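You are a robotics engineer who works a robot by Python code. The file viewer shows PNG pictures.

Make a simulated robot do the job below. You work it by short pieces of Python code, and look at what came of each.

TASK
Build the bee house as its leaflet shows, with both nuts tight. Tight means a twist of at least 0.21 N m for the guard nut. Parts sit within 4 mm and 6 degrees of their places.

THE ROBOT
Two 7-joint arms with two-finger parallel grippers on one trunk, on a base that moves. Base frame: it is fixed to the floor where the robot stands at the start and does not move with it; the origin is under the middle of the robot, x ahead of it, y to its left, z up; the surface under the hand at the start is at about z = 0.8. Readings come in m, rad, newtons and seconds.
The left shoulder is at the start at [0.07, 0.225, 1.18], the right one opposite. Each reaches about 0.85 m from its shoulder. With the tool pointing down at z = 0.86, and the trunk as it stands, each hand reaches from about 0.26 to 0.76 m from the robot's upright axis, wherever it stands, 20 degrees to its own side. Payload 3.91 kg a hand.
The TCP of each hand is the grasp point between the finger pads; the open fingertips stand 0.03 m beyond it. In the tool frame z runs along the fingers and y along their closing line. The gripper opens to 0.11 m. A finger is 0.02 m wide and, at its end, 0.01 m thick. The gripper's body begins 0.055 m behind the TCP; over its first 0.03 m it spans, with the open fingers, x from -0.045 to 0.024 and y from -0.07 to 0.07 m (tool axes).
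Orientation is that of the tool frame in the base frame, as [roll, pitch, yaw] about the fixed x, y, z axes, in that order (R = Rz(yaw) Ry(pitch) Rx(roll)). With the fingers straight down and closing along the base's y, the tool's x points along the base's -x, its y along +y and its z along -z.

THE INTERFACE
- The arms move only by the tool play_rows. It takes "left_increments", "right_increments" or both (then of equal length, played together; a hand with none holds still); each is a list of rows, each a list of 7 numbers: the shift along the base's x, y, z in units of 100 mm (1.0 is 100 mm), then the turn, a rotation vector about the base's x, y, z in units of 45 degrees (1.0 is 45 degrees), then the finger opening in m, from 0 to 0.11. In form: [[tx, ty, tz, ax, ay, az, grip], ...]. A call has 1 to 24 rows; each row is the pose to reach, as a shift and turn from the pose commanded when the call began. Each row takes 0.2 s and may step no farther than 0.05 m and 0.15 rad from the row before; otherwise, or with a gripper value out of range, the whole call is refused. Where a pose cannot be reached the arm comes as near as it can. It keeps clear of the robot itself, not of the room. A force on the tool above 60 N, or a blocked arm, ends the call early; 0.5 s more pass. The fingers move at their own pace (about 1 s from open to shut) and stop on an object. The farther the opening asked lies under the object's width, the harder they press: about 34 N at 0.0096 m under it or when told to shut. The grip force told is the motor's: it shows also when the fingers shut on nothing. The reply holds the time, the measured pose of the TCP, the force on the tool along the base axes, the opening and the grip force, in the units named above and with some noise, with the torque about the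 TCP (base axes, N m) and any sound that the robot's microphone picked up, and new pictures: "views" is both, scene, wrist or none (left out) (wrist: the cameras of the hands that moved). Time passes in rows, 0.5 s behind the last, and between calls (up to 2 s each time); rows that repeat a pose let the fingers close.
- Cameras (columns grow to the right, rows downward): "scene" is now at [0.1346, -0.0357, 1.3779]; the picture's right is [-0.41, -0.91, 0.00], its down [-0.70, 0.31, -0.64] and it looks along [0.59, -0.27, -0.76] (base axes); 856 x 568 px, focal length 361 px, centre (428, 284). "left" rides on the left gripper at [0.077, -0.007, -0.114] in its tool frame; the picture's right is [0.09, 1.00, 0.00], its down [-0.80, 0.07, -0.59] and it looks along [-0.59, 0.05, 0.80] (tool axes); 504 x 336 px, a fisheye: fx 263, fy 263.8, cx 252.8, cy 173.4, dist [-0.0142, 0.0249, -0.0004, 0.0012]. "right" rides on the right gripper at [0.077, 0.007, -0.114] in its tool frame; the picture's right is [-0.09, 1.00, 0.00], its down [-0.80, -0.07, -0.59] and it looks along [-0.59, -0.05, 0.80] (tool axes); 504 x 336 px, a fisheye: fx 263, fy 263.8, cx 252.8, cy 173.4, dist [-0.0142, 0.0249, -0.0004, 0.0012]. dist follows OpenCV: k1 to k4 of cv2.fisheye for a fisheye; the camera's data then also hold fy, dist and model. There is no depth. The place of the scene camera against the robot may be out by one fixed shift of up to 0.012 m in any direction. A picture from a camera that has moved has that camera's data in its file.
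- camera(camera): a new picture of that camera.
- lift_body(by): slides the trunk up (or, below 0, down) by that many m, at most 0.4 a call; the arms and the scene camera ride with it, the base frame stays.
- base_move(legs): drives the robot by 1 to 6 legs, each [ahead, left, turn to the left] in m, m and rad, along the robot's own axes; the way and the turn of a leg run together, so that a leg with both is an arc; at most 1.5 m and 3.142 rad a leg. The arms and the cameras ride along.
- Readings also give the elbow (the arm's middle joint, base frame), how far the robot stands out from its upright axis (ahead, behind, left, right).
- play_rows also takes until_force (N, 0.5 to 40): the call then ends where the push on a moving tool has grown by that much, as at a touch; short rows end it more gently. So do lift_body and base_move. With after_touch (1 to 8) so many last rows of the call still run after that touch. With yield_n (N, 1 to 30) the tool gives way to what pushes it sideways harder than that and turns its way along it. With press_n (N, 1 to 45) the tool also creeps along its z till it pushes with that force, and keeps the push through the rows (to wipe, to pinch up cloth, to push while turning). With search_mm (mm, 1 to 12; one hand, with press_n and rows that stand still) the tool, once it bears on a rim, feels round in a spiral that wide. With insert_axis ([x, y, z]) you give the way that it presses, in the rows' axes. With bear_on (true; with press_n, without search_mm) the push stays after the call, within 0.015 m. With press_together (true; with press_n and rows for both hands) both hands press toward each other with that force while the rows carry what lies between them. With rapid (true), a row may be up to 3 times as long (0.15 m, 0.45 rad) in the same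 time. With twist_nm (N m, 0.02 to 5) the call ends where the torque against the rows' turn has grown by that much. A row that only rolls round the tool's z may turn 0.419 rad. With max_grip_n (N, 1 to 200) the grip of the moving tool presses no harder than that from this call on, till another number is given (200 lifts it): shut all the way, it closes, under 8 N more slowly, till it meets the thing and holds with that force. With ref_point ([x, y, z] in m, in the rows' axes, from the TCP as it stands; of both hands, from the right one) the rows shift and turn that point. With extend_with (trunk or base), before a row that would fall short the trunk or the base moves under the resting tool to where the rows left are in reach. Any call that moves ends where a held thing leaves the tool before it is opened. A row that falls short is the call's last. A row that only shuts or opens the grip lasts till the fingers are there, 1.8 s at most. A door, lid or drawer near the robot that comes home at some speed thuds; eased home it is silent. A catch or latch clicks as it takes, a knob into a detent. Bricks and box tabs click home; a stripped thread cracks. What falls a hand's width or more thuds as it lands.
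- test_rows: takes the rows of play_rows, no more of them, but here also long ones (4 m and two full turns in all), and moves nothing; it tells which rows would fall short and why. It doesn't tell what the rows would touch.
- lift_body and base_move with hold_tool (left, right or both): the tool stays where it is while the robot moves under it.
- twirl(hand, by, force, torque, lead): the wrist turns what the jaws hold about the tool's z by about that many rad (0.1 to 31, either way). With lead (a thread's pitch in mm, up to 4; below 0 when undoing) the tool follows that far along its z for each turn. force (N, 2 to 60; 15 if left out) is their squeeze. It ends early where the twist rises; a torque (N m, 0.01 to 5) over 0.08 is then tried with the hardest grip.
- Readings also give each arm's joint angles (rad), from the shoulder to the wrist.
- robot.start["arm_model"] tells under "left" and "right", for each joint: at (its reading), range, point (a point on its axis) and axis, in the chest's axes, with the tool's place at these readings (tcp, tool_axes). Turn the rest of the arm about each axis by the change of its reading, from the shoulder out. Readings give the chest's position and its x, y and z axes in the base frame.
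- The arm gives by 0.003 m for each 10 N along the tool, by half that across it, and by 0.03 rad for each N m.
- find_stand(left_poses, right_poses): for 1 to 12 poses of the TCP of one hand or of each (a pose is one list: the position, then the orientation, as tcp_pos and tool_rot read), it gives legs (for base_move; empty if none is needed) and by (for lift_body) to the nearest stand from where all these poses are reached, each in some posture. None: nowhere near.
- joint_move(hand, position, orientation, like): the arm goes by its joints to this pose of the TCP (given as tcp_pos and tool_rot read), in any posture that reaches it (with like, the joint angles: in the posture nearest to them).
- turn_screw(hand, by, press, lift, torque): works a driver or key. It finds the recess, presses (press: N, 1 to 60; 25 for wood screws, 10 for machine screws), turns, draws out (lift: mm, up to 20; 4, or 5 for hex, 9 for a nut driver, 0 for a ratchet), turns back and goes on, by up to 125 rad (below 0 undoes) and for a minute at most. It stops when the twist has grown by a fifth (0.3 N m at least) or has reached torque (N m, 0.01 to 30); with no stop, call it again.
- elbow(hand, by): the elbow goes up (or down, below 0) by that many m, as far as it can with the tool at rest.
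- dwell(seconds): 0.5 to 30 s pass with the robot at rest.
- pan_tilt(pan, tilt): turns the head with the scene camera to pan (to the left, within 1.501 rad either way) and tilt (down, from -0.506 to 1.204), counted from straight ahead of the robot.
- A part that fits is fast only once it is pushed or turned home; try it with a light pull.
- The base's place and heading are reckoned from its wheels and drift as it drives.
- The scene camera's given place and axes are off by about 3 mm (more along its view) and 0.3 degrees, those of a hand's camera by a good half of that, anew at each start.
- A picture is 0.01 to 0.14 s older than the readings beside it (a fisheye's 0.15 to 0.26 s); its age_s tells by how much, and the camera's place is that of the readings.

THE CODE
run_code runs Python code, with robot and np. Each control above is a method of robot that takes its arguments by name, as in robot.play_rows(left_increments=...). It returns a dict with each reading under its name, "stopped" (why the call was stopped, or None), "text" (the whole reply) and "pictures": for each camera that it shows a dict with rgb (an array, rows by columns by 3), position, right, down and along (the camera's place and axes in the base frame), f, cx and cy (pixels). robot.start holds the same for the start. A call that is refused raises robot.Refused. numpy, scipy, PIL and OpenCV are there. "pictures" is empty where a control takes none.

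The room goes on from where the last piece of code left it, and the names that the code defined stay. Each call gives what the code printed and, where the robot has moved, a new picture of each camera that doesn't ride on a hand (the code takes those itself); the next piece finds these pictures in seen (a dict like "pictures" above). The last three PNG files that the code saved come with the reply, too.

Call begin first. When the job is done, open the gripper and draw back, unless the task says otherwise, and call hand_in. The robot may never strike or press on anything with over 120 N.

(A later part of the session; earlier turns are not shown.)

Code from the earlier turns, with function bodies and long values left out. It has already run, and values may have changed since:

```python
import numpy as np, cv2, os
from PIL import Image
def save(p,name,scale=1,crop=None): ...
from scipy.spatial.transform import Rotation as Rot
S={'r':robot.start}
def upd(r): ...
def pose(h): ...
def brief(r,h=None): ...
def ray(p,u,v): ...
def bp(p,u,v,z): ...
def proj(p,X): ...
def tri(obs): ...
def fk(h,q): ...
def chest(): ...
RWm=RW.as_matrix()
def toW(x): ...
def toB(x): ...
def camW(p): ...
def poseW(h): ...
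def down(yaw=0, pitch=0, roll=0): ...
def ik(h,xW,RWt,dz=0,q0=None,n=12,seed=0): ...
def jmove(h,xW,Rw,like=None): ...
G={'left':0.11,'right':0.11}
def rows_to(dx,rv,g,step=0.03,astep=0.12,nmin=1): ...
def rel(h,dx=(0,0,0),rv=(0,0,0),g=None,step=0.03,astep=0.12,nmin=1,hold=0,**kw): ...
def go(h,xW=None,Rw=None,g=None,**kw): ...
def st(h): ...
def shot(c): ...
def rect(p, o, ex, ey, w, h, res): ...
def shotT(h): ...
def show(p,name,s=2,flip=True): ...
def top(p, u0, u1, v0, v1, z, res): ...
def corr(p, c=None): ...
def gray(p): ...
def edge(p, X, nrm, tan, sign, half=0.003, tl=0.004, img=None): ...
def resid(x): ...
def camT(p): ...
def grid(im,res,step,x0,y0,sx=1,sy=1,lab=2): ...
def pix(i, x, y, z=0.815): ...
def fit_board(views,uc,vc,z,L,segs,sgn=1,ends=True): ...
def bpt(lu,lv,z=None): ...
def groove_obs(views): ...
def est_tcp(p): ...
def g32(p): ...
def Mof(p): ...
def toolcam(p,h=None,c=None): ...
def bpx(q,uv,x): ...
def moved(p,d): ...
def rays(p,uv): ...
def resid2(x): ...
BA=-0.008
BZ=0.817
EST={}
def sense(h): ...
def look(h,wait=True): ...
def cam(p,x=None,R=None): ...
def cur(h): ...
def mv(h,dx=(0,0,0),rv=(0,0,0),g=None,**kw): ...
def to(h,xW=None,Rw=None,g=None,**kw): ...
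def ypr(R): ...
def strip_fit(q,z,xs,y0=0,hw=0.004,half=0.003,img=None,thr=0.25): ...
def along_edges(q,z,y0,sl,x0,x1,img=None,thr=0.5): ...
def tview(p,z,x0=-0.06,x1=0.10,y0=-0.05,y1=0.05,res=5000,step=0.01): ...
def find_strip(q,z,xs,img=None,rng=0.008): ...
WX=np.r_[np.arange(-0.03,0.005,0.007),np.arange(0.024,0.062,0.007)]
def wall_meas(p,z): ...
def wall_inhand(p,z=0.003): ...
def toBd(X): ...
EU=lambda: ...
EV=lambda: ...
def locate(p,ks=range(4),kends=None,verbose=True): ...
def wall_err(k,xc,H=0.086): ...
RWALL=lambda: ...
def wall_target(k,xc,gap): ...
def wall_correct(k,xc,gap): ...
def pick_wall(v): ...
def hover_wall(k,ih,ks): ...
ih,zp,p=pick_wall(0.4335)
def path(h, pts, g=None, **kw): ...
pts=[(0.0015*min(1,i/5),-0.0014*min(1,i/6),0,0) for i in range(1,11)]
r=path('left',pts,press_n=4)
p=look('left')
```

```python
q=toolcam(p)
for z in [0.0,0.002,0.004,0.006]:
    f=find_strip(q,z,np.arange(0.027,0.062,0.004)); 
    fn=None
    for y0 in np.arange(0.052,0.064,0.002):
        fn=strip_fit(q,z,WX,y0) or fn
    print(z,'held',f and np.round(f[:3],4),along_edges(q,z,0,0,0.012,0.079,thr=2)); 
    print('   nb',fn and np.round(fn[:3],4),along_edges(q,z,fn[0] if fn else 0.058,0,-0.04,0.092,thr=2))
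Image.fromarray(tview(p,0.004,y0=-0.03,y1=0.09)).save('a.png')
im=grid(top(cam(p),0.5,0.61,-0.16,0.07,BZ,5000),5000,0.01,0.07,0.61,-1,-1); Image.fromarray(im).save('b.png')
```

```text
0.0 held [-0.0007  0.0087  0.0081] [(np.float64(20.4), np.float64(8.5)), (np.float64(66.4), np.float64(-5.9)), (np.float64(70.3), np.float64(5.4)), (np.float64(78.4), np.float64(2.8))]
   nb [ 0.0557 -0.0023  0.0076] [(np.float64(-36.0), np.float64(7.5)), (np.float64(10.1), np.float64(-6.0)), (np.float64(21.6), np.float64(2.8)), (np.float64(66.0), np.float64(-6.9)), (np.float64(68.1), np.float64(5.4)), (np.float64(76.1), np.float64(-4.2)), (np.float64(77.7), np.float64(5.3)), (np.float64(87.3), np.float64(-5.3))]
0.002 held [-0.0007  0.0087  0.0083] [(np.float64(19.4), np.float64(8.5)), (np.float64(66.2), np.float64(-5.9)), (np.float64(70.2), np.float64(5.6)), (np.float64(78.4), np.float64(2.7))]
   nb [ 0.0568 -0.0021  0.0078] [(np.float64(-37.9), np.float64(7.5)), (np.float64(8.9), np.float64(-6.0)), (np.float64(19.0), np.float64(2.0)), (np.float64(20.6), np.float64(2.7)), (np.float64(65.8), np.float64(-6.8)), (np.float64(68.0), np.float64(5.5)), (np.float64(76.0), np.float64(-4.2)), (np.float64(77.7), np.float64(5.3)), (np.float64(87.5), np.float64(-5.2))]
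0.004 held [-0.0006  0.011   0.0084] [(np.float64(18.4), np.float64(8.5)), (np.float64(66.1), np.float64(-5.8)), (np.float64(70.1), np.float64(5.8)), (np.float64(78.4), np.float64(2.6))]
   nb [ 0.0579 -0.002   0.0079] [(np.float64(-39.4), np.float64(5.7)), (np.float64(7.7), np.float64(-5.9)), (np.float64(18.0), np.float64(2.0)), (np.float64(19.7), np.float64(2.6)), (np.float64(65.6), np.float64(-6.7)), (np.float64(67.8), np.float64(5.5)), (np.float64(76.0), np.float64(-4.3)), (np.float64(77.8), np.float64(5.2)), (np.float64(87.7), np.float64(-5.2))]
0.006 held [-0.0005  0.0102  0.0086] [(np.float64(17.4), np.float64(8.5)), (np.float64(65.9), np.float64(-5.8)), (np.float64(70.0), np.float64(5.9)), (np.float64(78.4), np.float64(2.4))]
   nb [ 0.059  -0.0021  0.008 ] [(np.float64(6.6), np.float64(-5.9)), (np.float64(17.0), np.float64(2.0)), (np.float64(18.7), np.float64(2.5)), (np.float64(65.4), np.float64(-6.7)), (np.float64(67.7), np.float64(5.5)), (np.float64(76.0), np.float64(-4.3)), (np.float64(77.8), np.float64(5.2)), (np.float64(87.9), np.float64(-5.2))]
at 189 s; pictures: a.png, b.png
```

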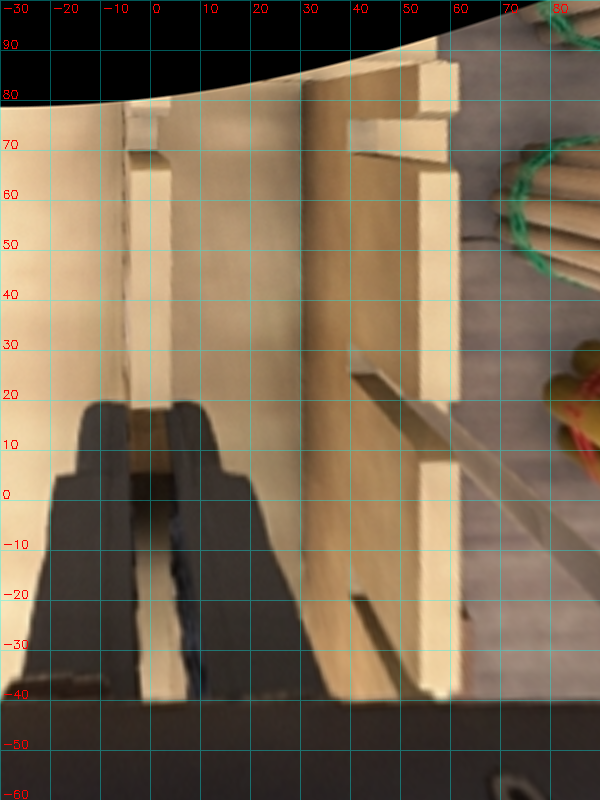

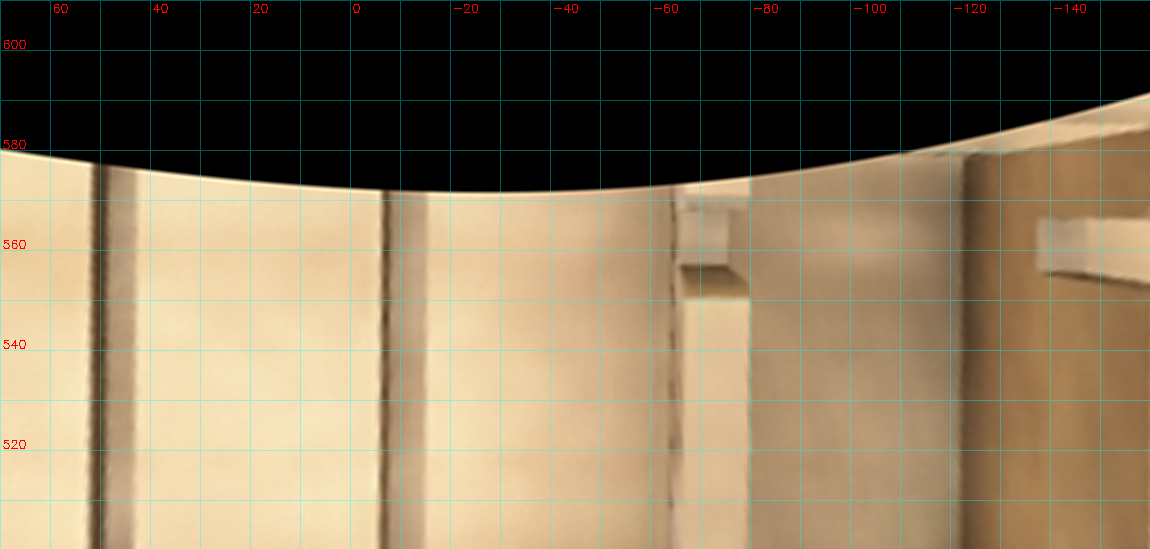

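```python
pts=[(-0.0026*min(1,i/10),0.0003*min(1,i/5),0,0) for i in range(1,17)]
r=path('left',pts,press_n=3); st('left')
p=look('left'); print('above pick height',p['xe'][2]-zp)
def nb_meas(p,y0,z):
    q=toolcam(p)
    for it in range(2):
        fn=None
        for y in np.arange(y0-0.004,y0+0.0041,0.002):
            f=strip_fit(q,z,WX,y)
            if f and (fn is None or f[3]>fn[3]): fn=f
        yy=fn[0] if fn else y0
        ed=along_edges(q,z,yy,0,-0.02,0.079,thr=2); dn=[e[0] for e in ed if e[1]<0]
        b0=min(dn,key=lambda b:abs(b-8)); c1=min(dn,key=lambda b:abs(b-66))
        z=q['position'][2]+(z-q['position'][2])*58/(c1-b0)
    return dict(y=round(yy,4),z=round(z,4),c1=c1,yaw=fn and round(fn[1],4))
print(nb_meas(p,0.058,0.003),wall_inhand(p,0.0))
show(p,'a.png',2,False); save(shot('scene'),'b.png',4,(360,200,580,410))
```

```text
left W [ 0.4905 -0.0682  0.8911] rpy [-1.500e-01  0.000e+00  1.792e+02] F [0.2 0.4 1.5] T [ 0.01  0.13 -0.01] w 0.0068 gf 34.0 q [ 1.9  -0.12 -2.13  1.32 -1.06  0.45 -0.11] 
above pick height 0.007153023975388306
{'y': np.float64(0.0578), 'z': np.float64(-0.0009), 'c1': np.float64(66.6), 'yaw': np.float64(-0.0024)} {'xc': np.float64(-0.014549999999999997), 'seg': np.float64(46.1), 'y': np.float64(-0.0004046527777777768), 'yaw': np.float64(0.008958333333333311)}
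at 193 s; pictures: scene, a.png, b.png
```

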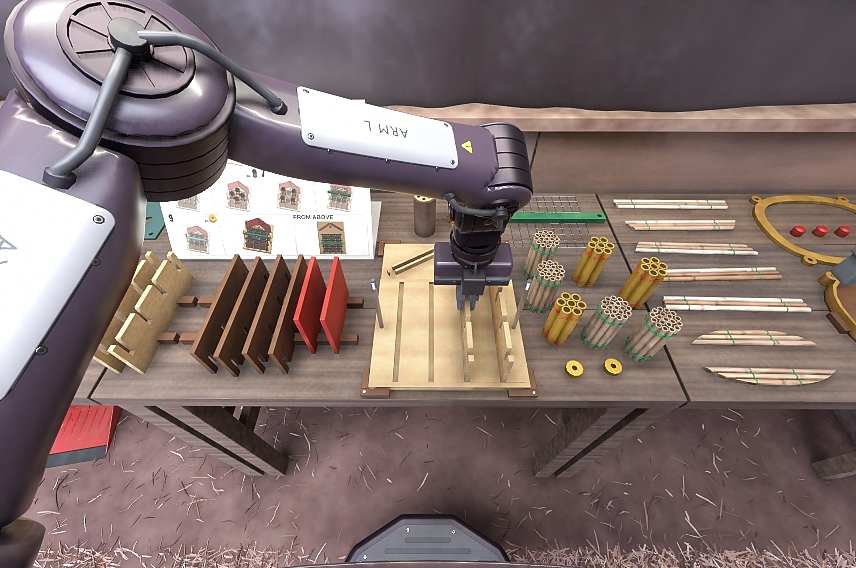

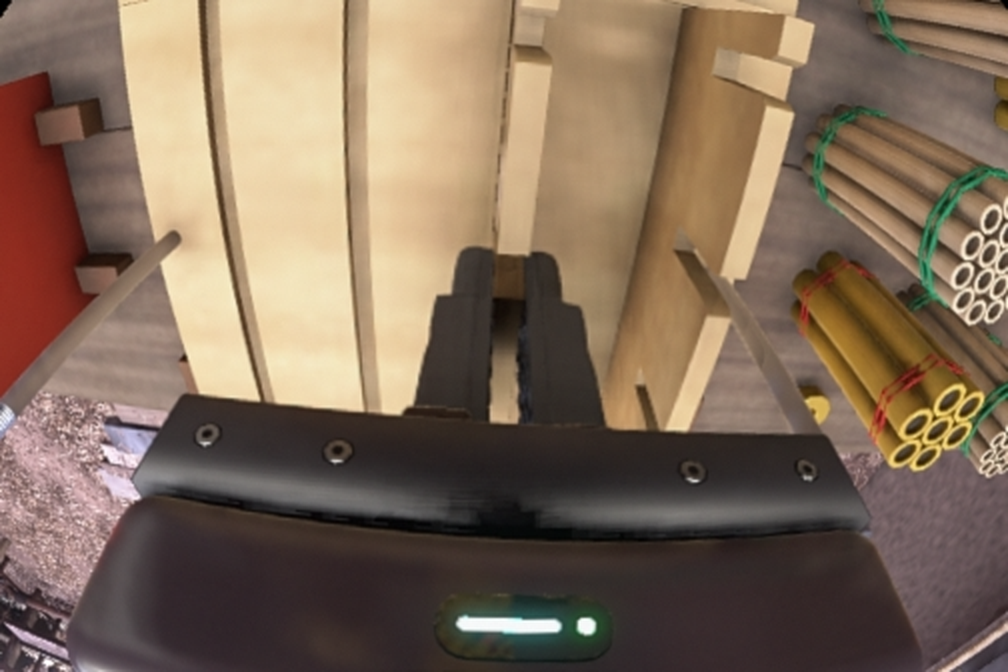

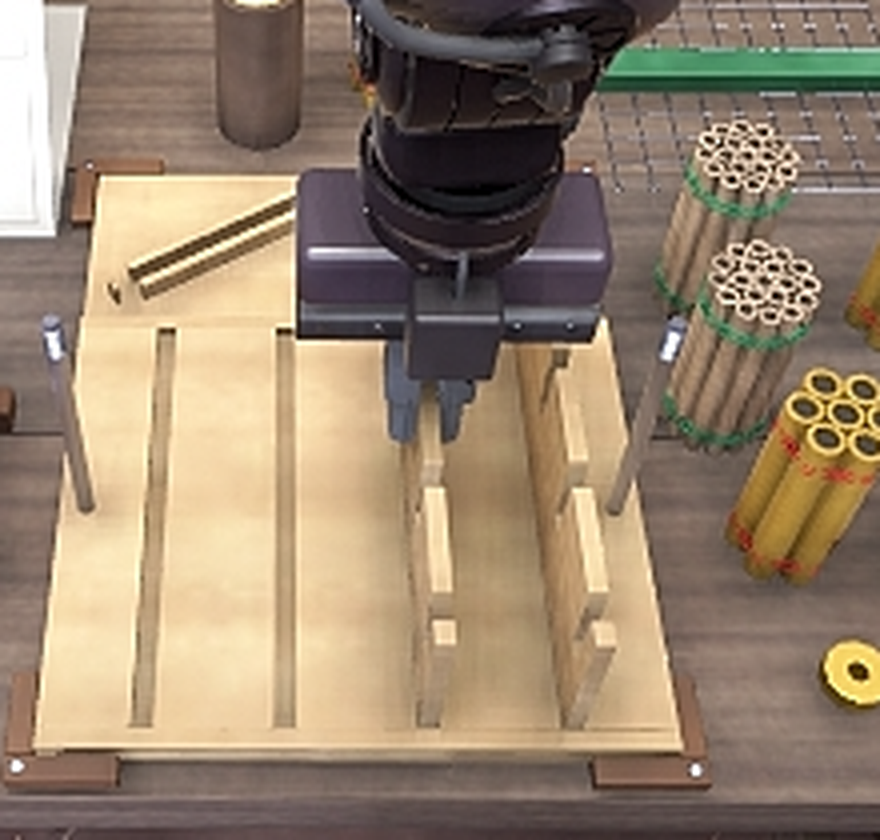

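```python
def release_up(h='left',g=0.018,dz=0.045):
    mv(h,g=g,hold=4); r=mv(h,[0,0,dz],step=0.01,until_force=5); st(h); assert not r['stopped']
release_up(); mv('left',[0,0,0.075]); mv('left',g=0.11,hold=1)
ih,zp,p=pick_wall(0.474)
def held_meas(p):
    z=0.002
    for it in range(2):
        m=wall_inhand(p,z); z=-0.1156+(z+0.1156)*46.0/m['seg']
    m=wall_inhand(p,z); m['z']=z; m['c1']=m['xc']*1000+81; return m
def hover_wall2(k,ks):
    hm=held_meas(look('left')); print(hm); H=hm['z']+0.080
    x=cur('left')[0]; to('left',[x[0],x[1],1.055])
    t=bpt(-hm['xc']-0.0015,(1.5-k)*0.058,BZ+0.012+H); to('left',[t[0],t[1],1.055],RWALL()); look('left'); to('left',[t[0],t[1],0.99],RWALL()); look('left'); r=to('left',t,RWALL(),until_force=4); assert not r['stopped']
    for it in range(5):
        p=look('left'); nb=nb_meas(p,0.058,p['xe'][2]-0.8915); R=p['Re']
        e=(Rot.from_euler('z',-BA)*R*down(180).inv()).as_rotvec()
        du=(hm['c1']-nb['c1'])/1000-e[1]*(H-nb['z']); dvn=nb['y']-0.058+e[0]*(H-nb['z']); gap=nb['z']-hm['z']-0.005
        dv=None
        if ks:
            locate(p,ks=ks,verbose=False); dv=wall_err(k,hm['xc'],H)[0][1]; e=wall_err(k,hm['xc'],H)[1]
        print('du %.2f dv(nb) %.2f gap %.2f'%(du*1000,dvn*1000,gap*1000),'dv(grooves)',dv and round(dv*1000,2),np.round(e*1000,1),nb['yaw'])
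        if dv is None: dv=dvn
        if it==4 or (gap<0.004 and abs(du)<0.0005 and abs(dv)<0.0004): break
        mv('left',[-du*0.8,-dv*0.8,-(gap-0.0025)],[0,0,-e[2]*0.5] if abs(e[2])>0.004 else [0,0,0],hold=1)
    return hm,p
hm,p=hover_wall2(1,[0])
def depth_left(hm):
    p=look('left'); nb=nb_meas(p,0.058,p['xe'][2]-0.8915); print('above neighbour %.1f du %.2f dv %.2f'%((nb['z']-hm['z'])*1000,hm['c1']-nb['c1'],nb['y']*1000-58)); return nb['z']-hm['z'],p
r=mv('left',[0,0,-0.014],step=0.001,until_force=4); st('left'); d,p=depth_left(hm)
show(p,'a.png',2,False); save(shot('scene'),'b.png',4,(360,200,580,410))
```

```text
left W [ 0.4911 -0.0682  0.934 ] rpy [-1.500e-01  0.000e+00  1.792e+02] F [ 0.4 -0.3 -0.4] T [-0.    0.01 -0.01] w 0.018 gf 0.1 q [ 1.98 -0.1  -2.08  1.35 -1.12  0.52 -0.12] 
{'xc': np.float64(-0.0138), 'y': np.float64(-0.0006), 'z': np.float64(0.0469), 'yaw': np.float64(0.0036)}
{'xc': np.float64(-0.0155), 'y': np.float64(0.0009), 'z': np.float64(0.0462), 'yaw': np.float64(0.0037)}
{'xc': np.float64(-0.0156), 'y': np.float64(-0.0001), 'z': np.float64(0.0467), 'yaw': np.float64(-0.0046)}
left W [0.5147 0.4739 0.8852] rpy [3.0000e-02 6.0000e-02 1.7914e+02] F [ 0.6 -0.  -0.3] T [ 0.01 -0.02  0.03] w 0.007 gf 33.5 q [ 1.93  1.02 -2.27  1.26 -1.24  0.29 -1.35] 
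left W [0.5117 0.4733 0.9146] rpy [3.0000e-02 6.0000e-02 1.7914e+02] F [ 0.  -0.4 -1.4] T [-0.01 -0.    0.01] w 0.007 gf 33.8 q [ 2.    1.03 -2.26  1.28 -1.32  0.29 -1.37] 
{'xc': np.float64(-0.0165), 'seg': np.float64(46.400000000000006), 'y': np.float64(-4.201388888888868e-05), 'yaw': np.float64(0.001041666666666665)} 0.8847607558917384
{'xc': np.float64(-0.016200000000000003), 'seg': np.float64(46.0), 'y': np.float64(-0.00022986111111111053), 'yaw': np.float64(0.006249999999999984), 'z': np.float64(0.0020000000000000157), 'c1': np.float64(64.8)}
du -1.21 dv(nb) 0.65 gap 13.40 dv(grooves) 0.48 [-0.7 -3.2  4. ] 0.0043
du -0.61 dv(nb) -0.43 gap 1.50 dv(grooves) -0.43 [ 1.  -1.3 -4.5] -0.0046
du 0.66 dv(nb) 0.45 gap 3.70 dv(grooves) 0.22 [ 0.8 -2.3 -5.1] -0.0049
du 1.13 dv(nb) 0.51 gap 1.50 dv(grooves) 0.09 [ 1.6 -1.7  3.6] 0.0043
du 0.48 dv(nb) 0.57 gap 2.90 dv(grooves) 0.24 [ 0.9 -2.5  2.7] 0.0046
left W [ 0.4922 -0.0099  0.8921] rpy [-1.500e-01  1.700e-01  1.796e+02] F [-0.3 -0.5 -0.8] T [ 0.    0.02 -0.02] w 0.007 gf 34.3 q [ 1.93  0.05 -2.14  1.48 -1.05  0.4  -0.14] STOP: stopped in row 11 (left hand): the force on the tool changed by as much as was asked; the commanded pose now lies on the row's line, as far along as the tool got
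above neighbour -0.6 du 0.90 dv 0.00
at 238 s; pictures: scene, a.png, b.png
```

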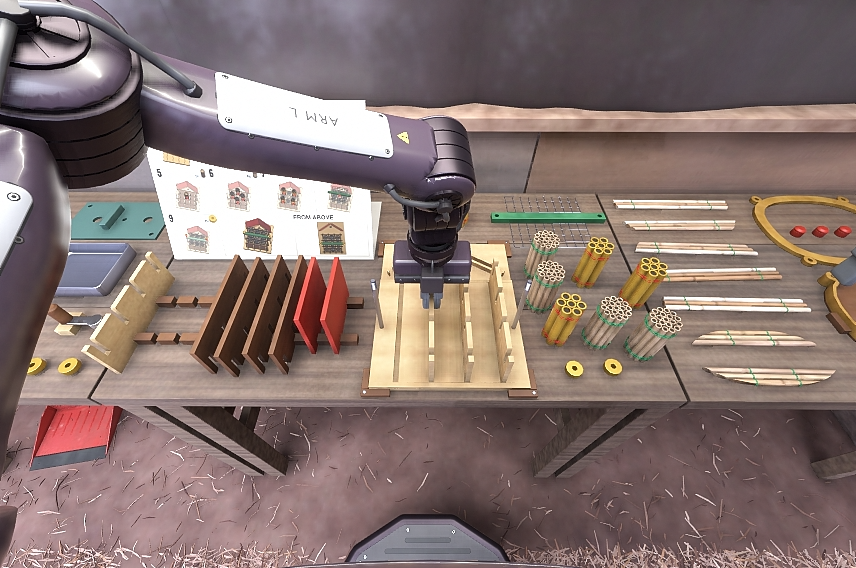

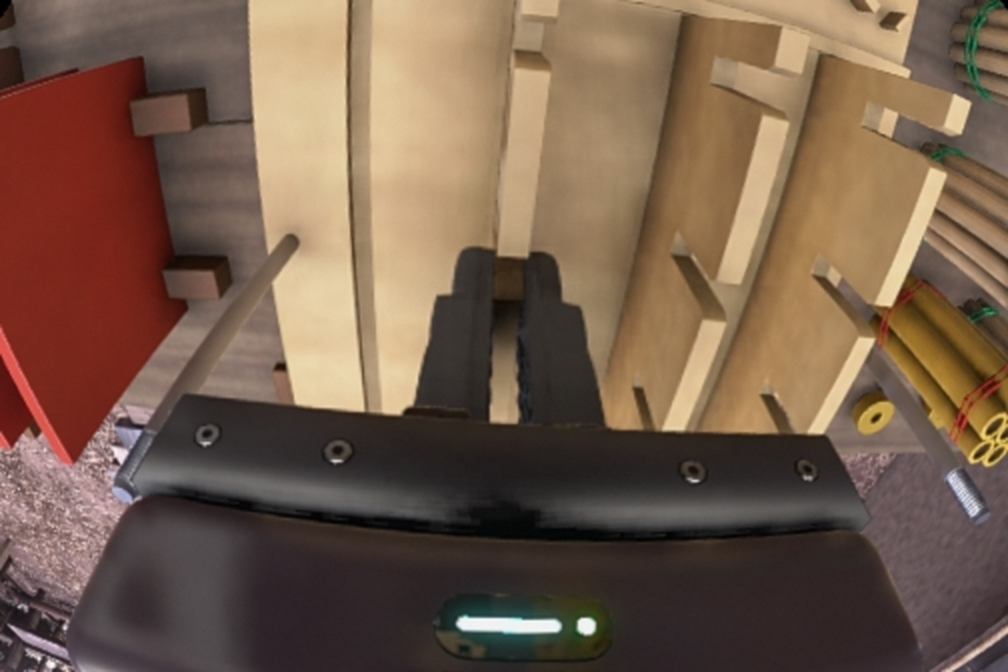

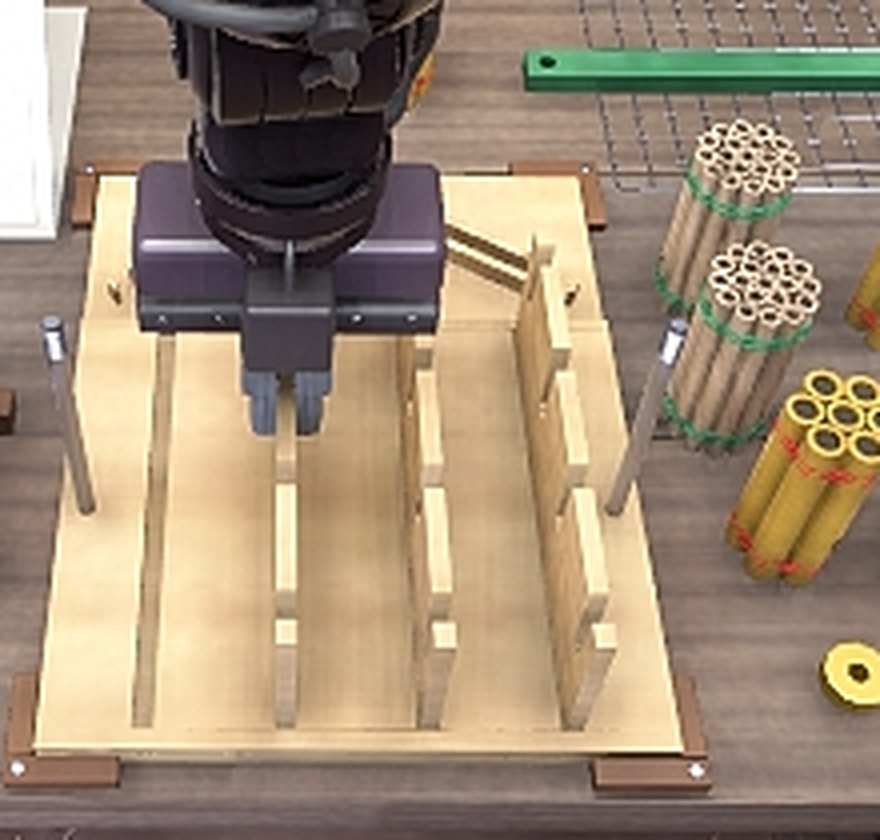

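```python
release_up(); mv('left',[0,0,0.075]); mv('left',g=0.11,hold=1)
ih,zp,p=pick_wall(0.5135)
hm,p=hover_wall2(0,[])
r=mv('left',[0,0,-0.014],step=0.001,until_force=4); st('left'); d,p=depth_left(hm)
show(p,'a.png',2,False); save(shot('scene'),'b.png',4,(360,200,580,410))
```

```text
left W [ 0.4922 -0.0088  0.9372] rpy [  0.26   0.52 179.54] F [ 0.3 -0.3  0. ] T [-0.01 -0.01  0.05] w 0.0179 gf 0.0 q [ 2.01  0.09 -2.09  1.52 -1.1   0.45 -0.15] 
{'xc': np.float64(-0.0147), 'y': np.float64(0.0005), 'z': np.float64(0.0484), 'yaw': np.float64(-0.0053)}
{'xc': np.float64(-0.0149), 'y': np.float64(-0.0002), 'z': np.float64(0.0486), 'yaw': np.float64(0.003)}
left W [0.5144 0.5139 0.8839] rpy [ 9.0000e-02 -1.1000e-01  1.7966e+02] F [0.6 0.6 0.7] T [-0.01  0.02  0.  ] w 0.007 gf 33.8 q [ 1.92  1.01 -2.33  1.14 -1.23  0.36 -1.46] 
left W [0.513  0.5126 0.9143] rpy [9.0000e-02 0.0000e+00 1.7966e+02] F [-0.2 -0.7  0.1] T [0.01 0.01 0.  ] w 0.007 gf 33.9 q [ 2.    1.02 -2.32  1.15 -1.3   0.35 -1.48] 
{'xc': np.float64(-0.016450000000000003), 'seg': np.float64(46.5), 'y': np.float64(-9.444444444444432e-05), 'yaw': np.float64(-4.8617473377175245e-18)} 0.8839137264846189
{'xc': np.float64(-0.016200000000000003), 'seg': np.float64(46.0), 'y': np.float64(-0.0001555555555555552), 'yaw': np.float64(3.1826270073018173e-18), 'z': np.float64(0.0020000000000000157), 'c1': np.float64(64.8)}
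!! left hand out of reach, approached as far as the arm can: row 5 (row 5: joint 3, 5 at its end (1 is at the shoulder); short by 0.017 m and 0.0 rad)
du -0.55 dv(nb) 0.66 gap 12.90 dv(grooves) None [-0.6  0.9  0.8] 0.0017
du -0.45 dv(nb) 0.19 gap 2.50 dv(grooves) None [-0.2  0.7  1.1] 0.0019
left W [0.4929 0.0491 0.8921] rpy [ 3.0000e-02 -1.1000e-01  1.7966e+02] F [ 0.4 -0.7 -0.2] T [0.05 0.03 0.  ] w 0.0002 gf 25.5 q [ 1.92  0.24 -2.13  1.6  -1.08  0.32 -0.23] STOP: stopped in row 13 (left hand): the force on the tool changed by as much as was asked; the commanded pose now lies on the row's line, as far along as the tool got
above neighbour -1.4 du -0.70 dv 0.40
at 279 s; pictures: scene, a.png, b.png
```

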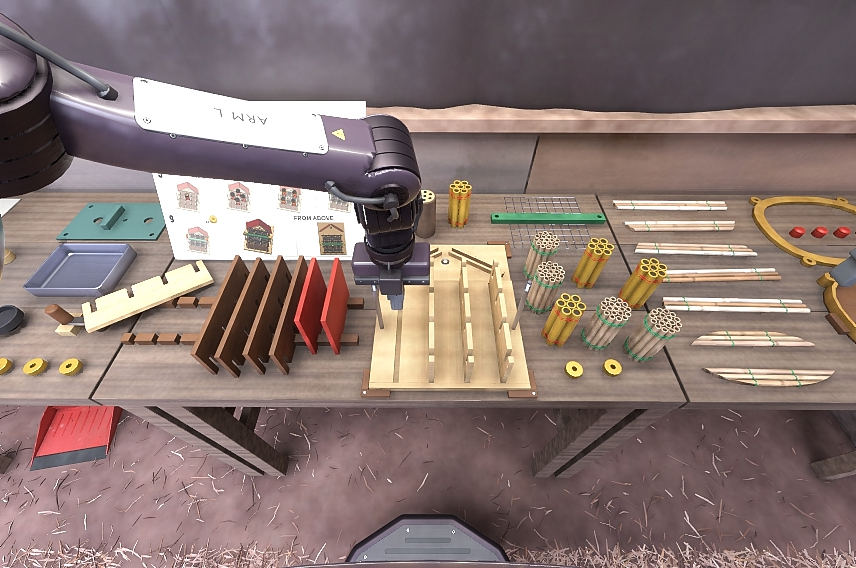

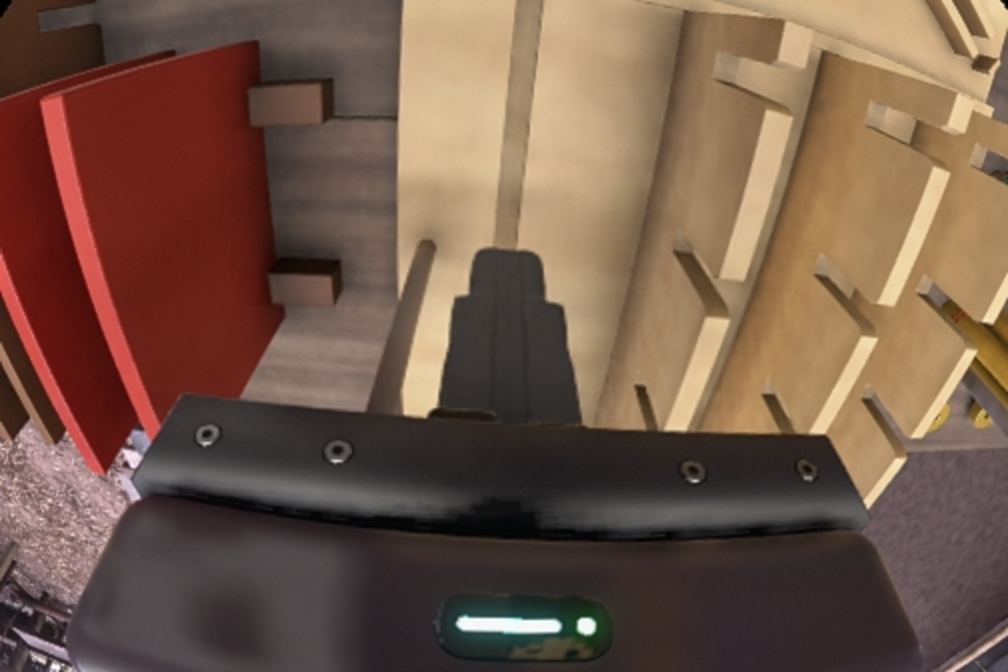

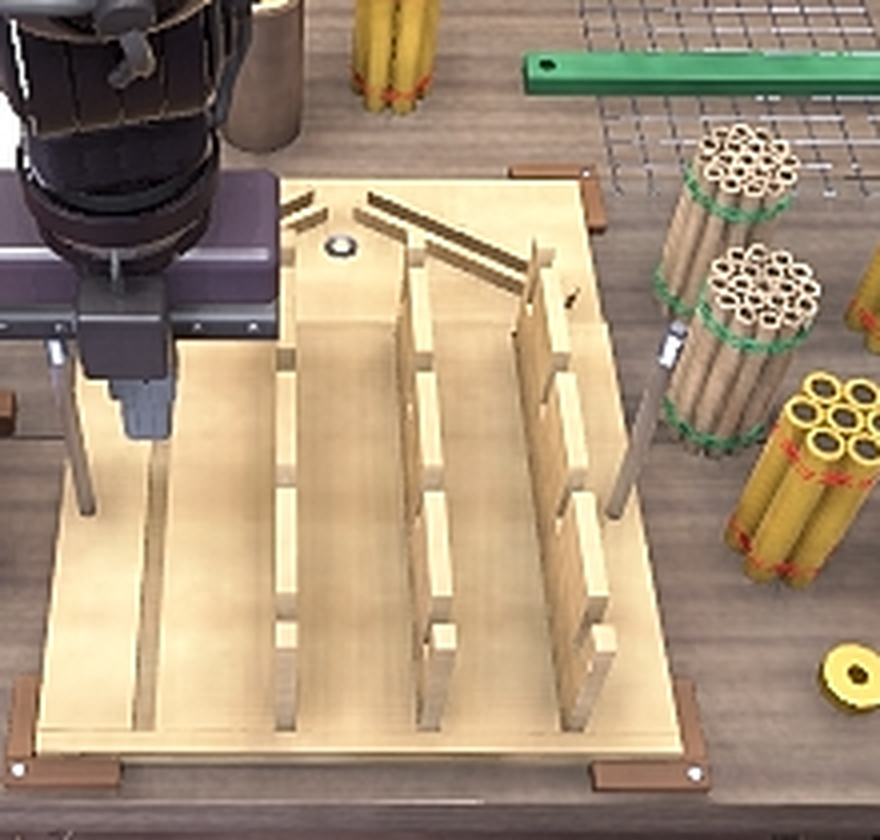

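```python
mv('left',[0,0,0.12]); st('left'); mv('left',g=0.11,hold=3)
r=upd(robot.pan_tilt(pan=0.8,tilt=0.85)); ps=camW(r['pictures']['scene']); save(ps,'a.png',3,(250,130,610,400))
to('left',[0.53,0.42,1.0],down(180)); st('left'); p=look('left'); show(p,'b.png',2.5,False)
```

```text
left W [0.4917 0.0486 1.013 ] rpy [9.0000e-02 0.0000e+00 1.7966e+02] F [0.1 0.  0.3] T [-0.03  0.02  0.  ] w 0.0002 gf 25.3 q [ 2.13  0.28 -2.01  1.61 -1.27  0.52 -0.28] 
left W [0.5303 0.42   0.9999] rpy [-3.0000e-02  2.3000e-01 -1.7994e+02] F [-0.2 -0.6  0.3] T [ 0.01  0.   -0.01] w 0.1099 gf 0.0 q [ 2.31  0.83 -2.53  1.38 -1.29  0.53 -1.18]
at 288 s; pictures: scene, a.png, b.png
```

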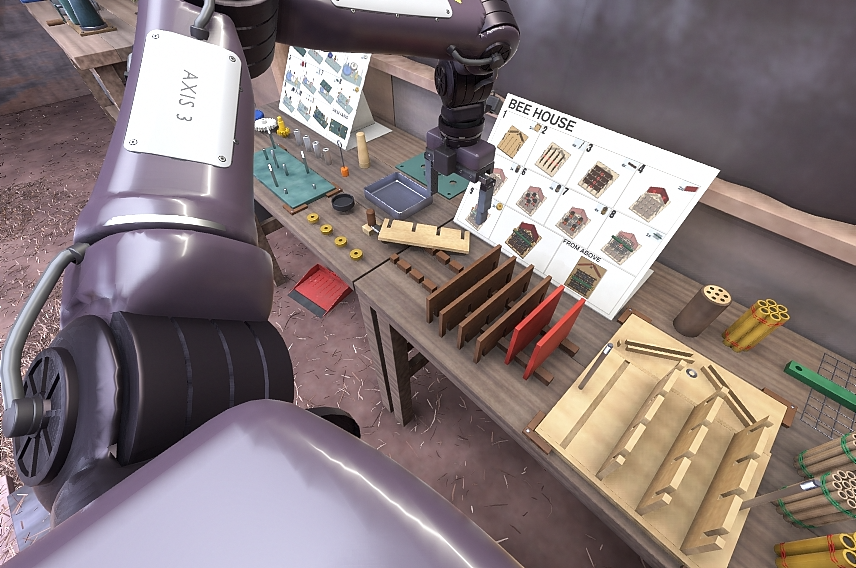

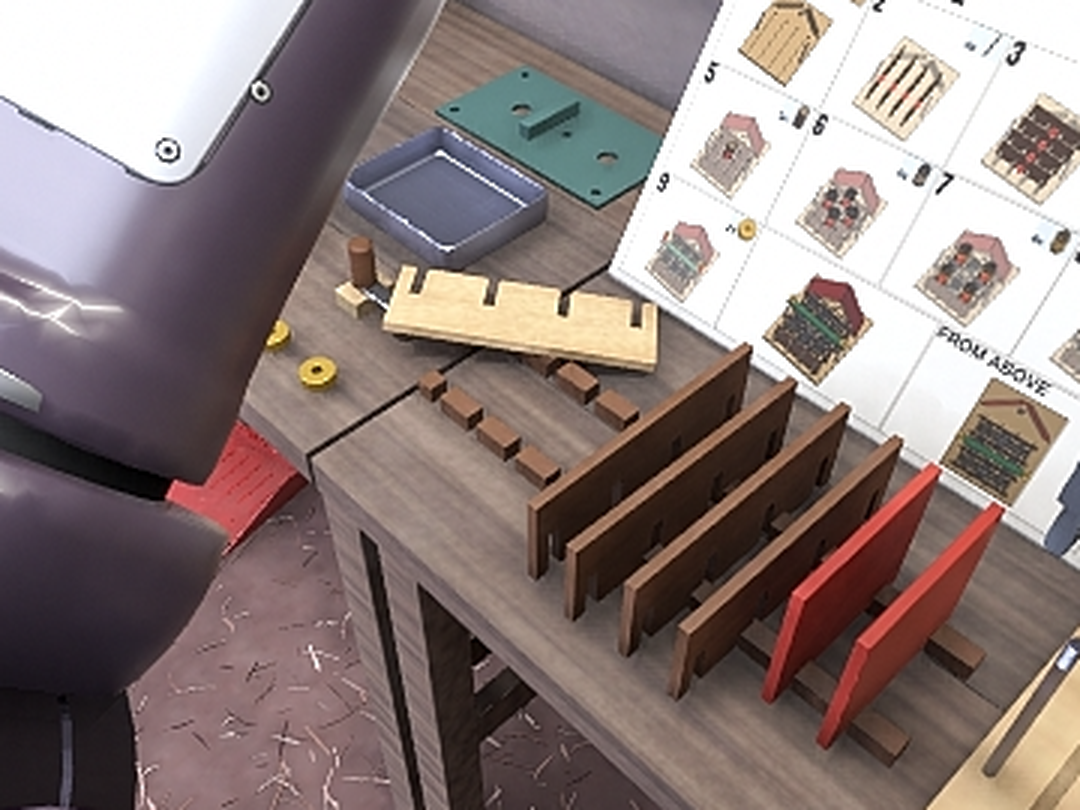

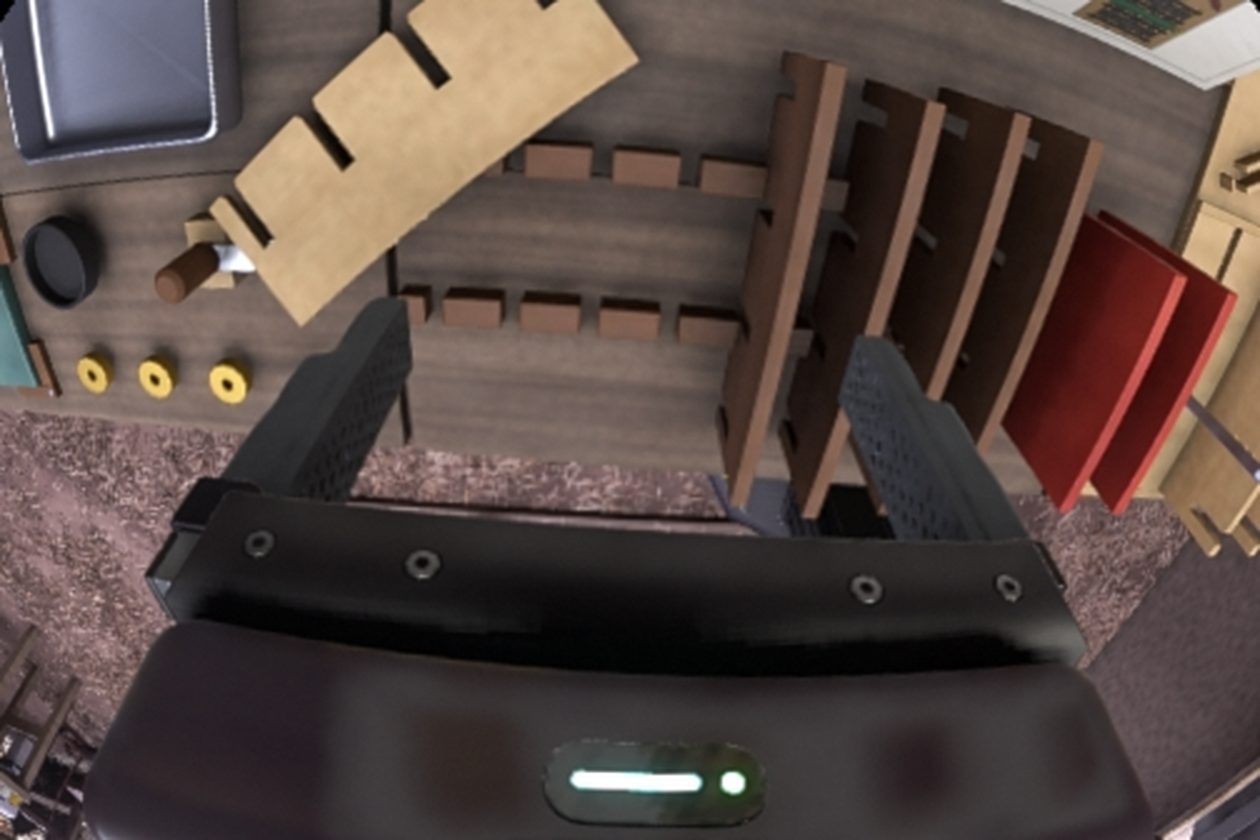

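```python
HOLD={'left':None,'right':None}
_rel=rel
def rel(h,dx=(0,0,0),rv=(0,0,0),g=None,step=0.03,astep=0.12,nmin=1,hold=0,check=True,**kw):
    if check and (np.linalg.norm(dx)>0.012 or np.linalg.norm(rv)>0.05):
        rows=rows_to(np.array(dx,float),np.array(rv,float),G[h] if g is None else g,max(0.02,np.linalg.norm(dx)/23.5),max(0.08,np.linalg.norm(rv)/23.5))
        t=robot.test_rows(**{h+'_increments':[[float(a) for a in x] for x in rows]}); S['test']=t
        if 'short' in t['text'] and not TESTOK(t): raise RuntimeError('test_rows: '+t['text'])
    r=_rel(h,dx,rv,g,step,astep,nmin,hold,**kw)
    if 'out of reach' in r['text']: EST[h]=None; raise RuntimeError('fell short')
    if HOLD[h] is not None and G[h]<HOLD[h] and r[h+'_grip_width']<HOLD[h]-0.003: EST[h]=None; raise RuntimeError('lost the thing: '+r['text'])
    return r
print(robot.test_rows(left_increments=[[0,0,0.1,0,0,0,0.11]]))
print(robot.test_rows(left_increments=[[0,0,0.1,0,0,0,0.11],[5,0,0.1,0,0,0,0.11]]))
pa=p; pa_c=cam(pa)
```

```text
{'stopped': None, 'text': 'every row is in reach', 'every row is in reach': '', 'pictures': {}}
{'stopped': None, 'text': 'left hand would fall short: row 2 (row 2: joint 3, 5 at its end (1 is at the shoulder); short by 0.408 m and 0.0 rad; no clear posture reaches the last pose from here; it does with the base 0.45 m ahead and 0.0 to the left; with extend_with the robot looks for a place from which the rows are in reach)', 'left hand would fall short': 'row 2 (row 2: joint 3, 5 at its end (1 is at the shoulder); short by 0.408 m and 0.0 rad; no clear posture reaches the last pose from here; it does with the base 0.45 m ahead and 0.0 to the left; with extend_with the robot looks for a place from which the rows are in reach)', 'pictures': {}}
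at 288 s; pictures: scene
```

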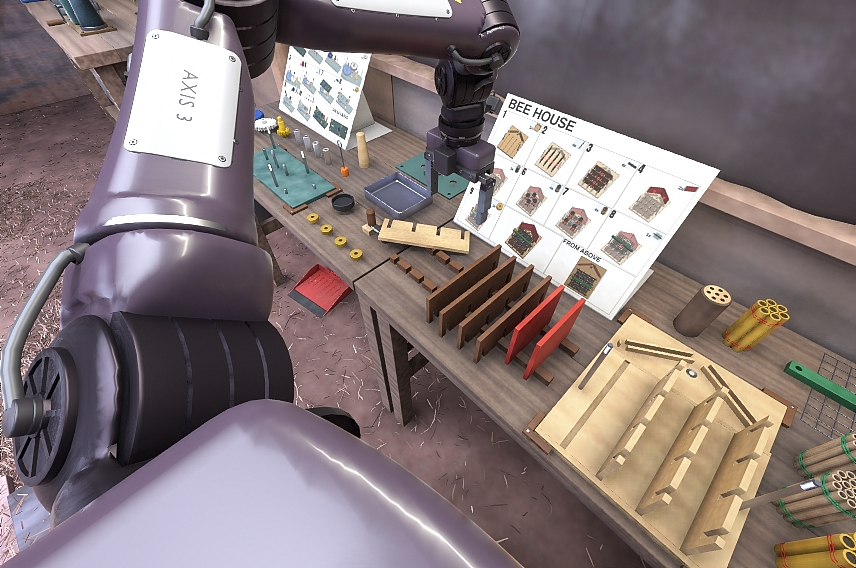

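```python
def TESTOK(t): return 'every row is in reach' in t['text']
to('left',[0.52,0.45,0.98],down(-115)); to('left',[0.53,0.53,0.96],down(-53)); st('left'); pb=look('left'); pb_c=cam(pb); show(pb,'a.png',2.5,False)
ims=[grid(top(c,0.44,0.68,0.38,0.66,0.825,2500),2500,0.02,0.66,0.68,-1,-1,lab=1) for c in [pa_c,pb_c]]
Image.fromarray(np.hstack(ims)).save('b.png')
```

```text
left W [0.5306 0.5306 0.9599] rpy [ -0.49   0.   -52.98] F [-0.3  0.9  0. ] T [ 0.03 -0.03  0.01] w 0.1099 gf 0.1 q [ 2.01  0.92 -2.33  0.95 -1.41  0.45  0.61]
at 293 s; pictures: scene, a.png, b.png
```

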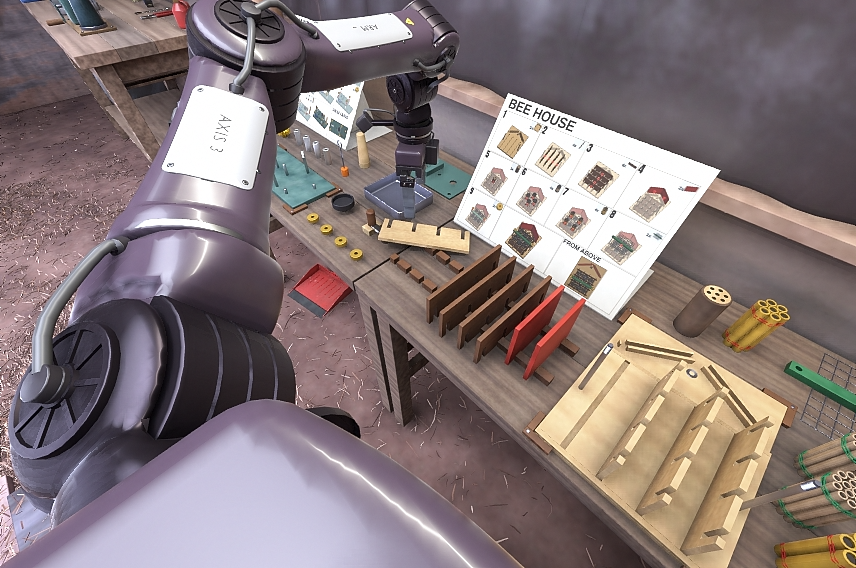

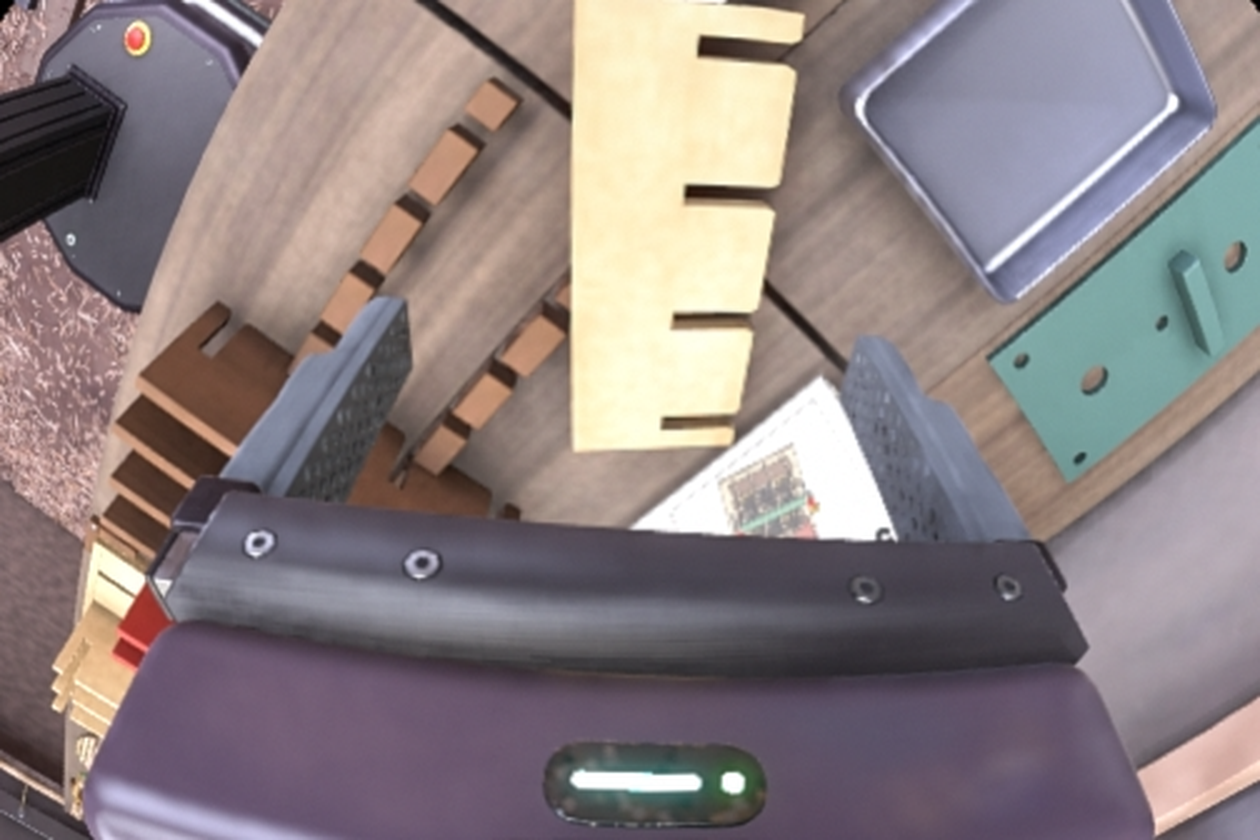

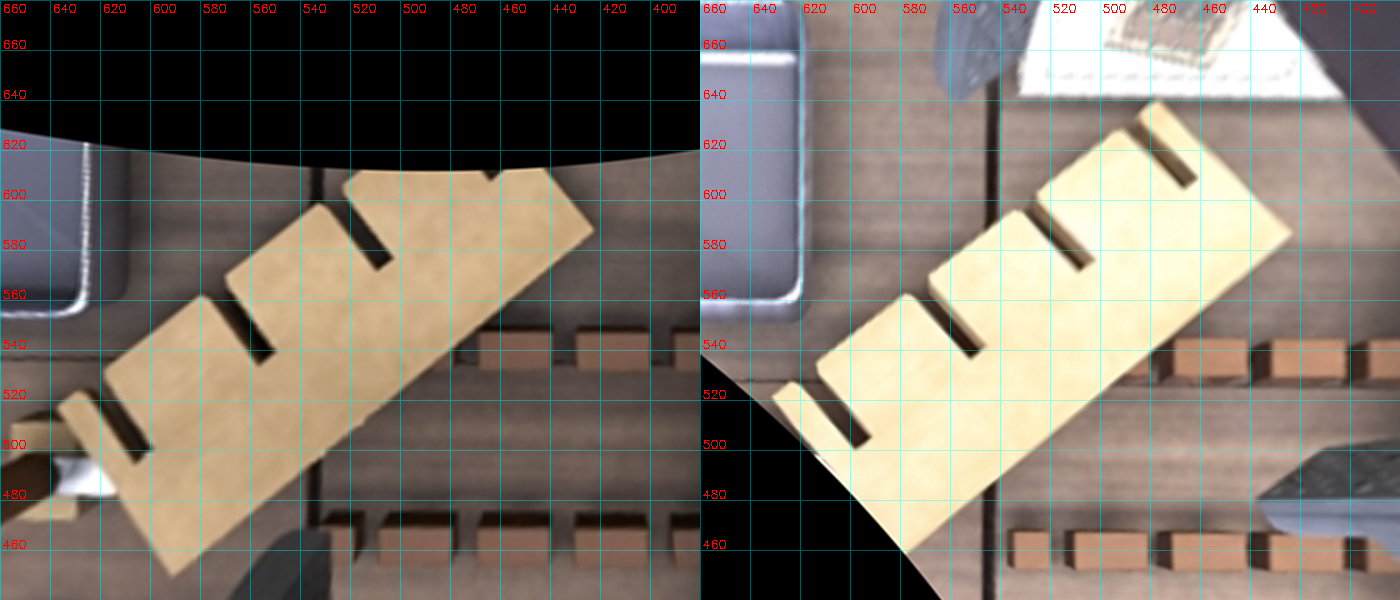

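```python
def rp(c,x,y,z=0.825,u1=0.68,v1=0.66,res=2500): return (c,*proj(c,[u1-y/res,v1-x/res,z])[0])
pairs={'botFar':((594,230),(593,234)),'slot3':((385,266),(387,266)),'slot2':((267,359),(277,353)),'slot1':((144,459),(163,443)),'topNear':((57,404),(72,396)),'botNear':((173,576),(205,554)),'t2':((203,295),(207,293)),'t3':((320,202),(317,209))}
PT={}
for n,(a,b) in pairs.items():
    X,e=tri([rp(pa_c,*a),rp(pb_c,*b)]); PT[n]=X; print(n,np.round(X,4),e)
P=np.array(list(PT.values())); c0=P.mean(0); n=np.linalg.svd(P-c0)[2][2]; n*=np.sign(n[2]); print(n,np.round((P-c0)@n*1000,1))
l=PT['botFar']-PT['botNear']; print(np.linalg.norm(l)); l/=np.linalg.norm(l); l-=n*(l@n); t=np.cross(n,l); print(l,t,(PT['t2']-PT['botNear'])@t,(PT['topNear']-PT['botNear'])@t)
wc=(PT['botFar']+PT['botNear'])/2+t*0.04; print('centre',wc)
for k in [-0.058,0,0.058]: print(k,np.round(wc+l*k+t*0.055,3),np.round(wc+l*k-t*0.055,3))
print('bar top',tri([rp(pa_c,480,328),rp(pb_c,476,340)]))
```

```text
botFar [0.5875 0.4221 0.8234] [array([0.3, 0.4]), array([0.4, 0. ])]
slot3 [0.5735 0.5056 0.8258] [array([0.1, 0.2]), array([0.2, 0. ])]
slot2 [0.5376 0.5503 0.8311] [array([0.2, 0.2]), array([0.3, 0. ])]
slot1 [0.5015 0.5944 0.8383] [array([-0., -0.]), array([-0.1, -0. ])]
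topNear [0.5207 0.6301 0.8339] [array([0.4, 0.3]), array([0.8, 0.1])]
botNear [0.4604 0.579  0.8454] [array([0.2, 0.2]), array([0.4, 0. ])]
t2 [0.5622 0.5774 0.8273] [array([0.1, 0.1]), array([0.2, 0. ])]
t3 [0.5986 0.5328 0.8215] [array([0.4, 0.4]), array([0.6, 0.1])]
[0.17376077 0.00485445 0.98477593] [-0.2  0.2 -0.7  0.4 -0.4  0.2  0.   0.4]
0.2031524082350004
[ 0.62585358 -0.77261603 -0.10662139] [ 0.76033608  0.63485216 -0.13728853] 0.07887813772888626 0.07982996186545274
centre [0.55435874 0.52594131 0.82892047]
-0.058 [0.56  0.606 0.828] [0.476 0.536 0.843]
0 [0.596 0.561 0.821] [0.513 0.491 0.836]
0.058 [0.632 0.516 0.815] [0.549 0.446 0.83 ]
bar top (array([0.54652929, 0.46793686, 0.81957254]), [array([0.7, 1. ]), array([1.3, 0.1])])
at 293 s; pictures: none, as the robot has not moved
```

```python
Rpick=Rot.from_matrix(np.stack([-l,t/np.linalg.norm(t),-n],1)); xpick=wc+l*(-0.004)-n*0.004+n*0.0165
RHO=Rot.from_matrix(np.array([[1,0,0],[0,0,1],[0,-1,0]]).T)
print(xpick,ypr(Rpick))
for h,x,R,dz in [('left',xpick,Rpick,0),('left',[0.46,0.03,1.06],RHO,0),('left',[0.46,0.25,1.06],RHO,0),('right',[0.41,0.015,1.09],down(180),0),('right',[0.41,0.015,1.16],down(180),0),('right',[0.41,0.015,1.16],down(180),0.06),('right',[0.45,-0.25,1.1],down(180),0)]:
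    print(h,np.round(x,3),dz)
    for m_,q_,e_ in ik(h,x,R,dz=dz,n=8): print('   ',round(m_,2),np.round(q_,2),np.round(e_,2))
```

```text
[0.55402733 0.52909245 0.84165666] [ -7.94   6.12 -50.99]
left [0.554 0.529 0.842] 0
    0.19 [ 0.9   0.48  0.43  0.62 -0.75 -1.81 -0.76] [0.28 0.37 1.03]
left [0.46 0.03 1.06] 0
    0.61 [ 0.73  0.95 -0.84  1.9  -0.52  0.67 -0.55] [0.2  0.46 1.05]
    0.59 [ 0.95  1.04 -1.15  1.92 -0.27  0.71 -0.43] [0.21 0.47 1.09]
    0.0 [-1.15  2.36  0.52  1.87  0.84  0.6   0.1 ] [0.27 0.43 1.26]
left [0.46 0.25 1.06] 0
    0.73 [ 0.66  1.37 -0.79  1.68 -0.51  1.28 -0.63] [0.12 0.52 1.13]
    0.04 [-1.12  1.88  0.49  1.64  0.9   1.22  0.27] [0.16 0.51 1.21]
right [0.41  0.015 1.09 ] 0
    0.37 [ 2.45  0.13 -2.01  1.75 -1.1   0.8   0.05] [ 0.26 -0.25  1.41]
right [0.41  0.015 1.16 ] 0
    0.34 [ 2.62  0.09 -2.05  1.65 -1.13  1.01 -0.04] [ 0.22 -0.24  1.44]
right [0.41  0.015 1.16 ] 0.06
    0.37 [ 2.47  0.13 -2.01  1.74 -1.1   0.83  0.04] [ 0.26 -0.25  1.47]
right [ 0.45 -0.25  1.1 ] 0
    0.13 [ 2.62  0.69 -2.39  1.85 -1.34  0.71 -0.65] [ 0.2  -0.41  1.38]
    0.05 [-0.44  2.52  0.63  1.87 -1.22  0.76 -0.61] [ 0.19 -0.39  1.4 ]
at 293 s; pictures: none, as the robot has not moved
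```

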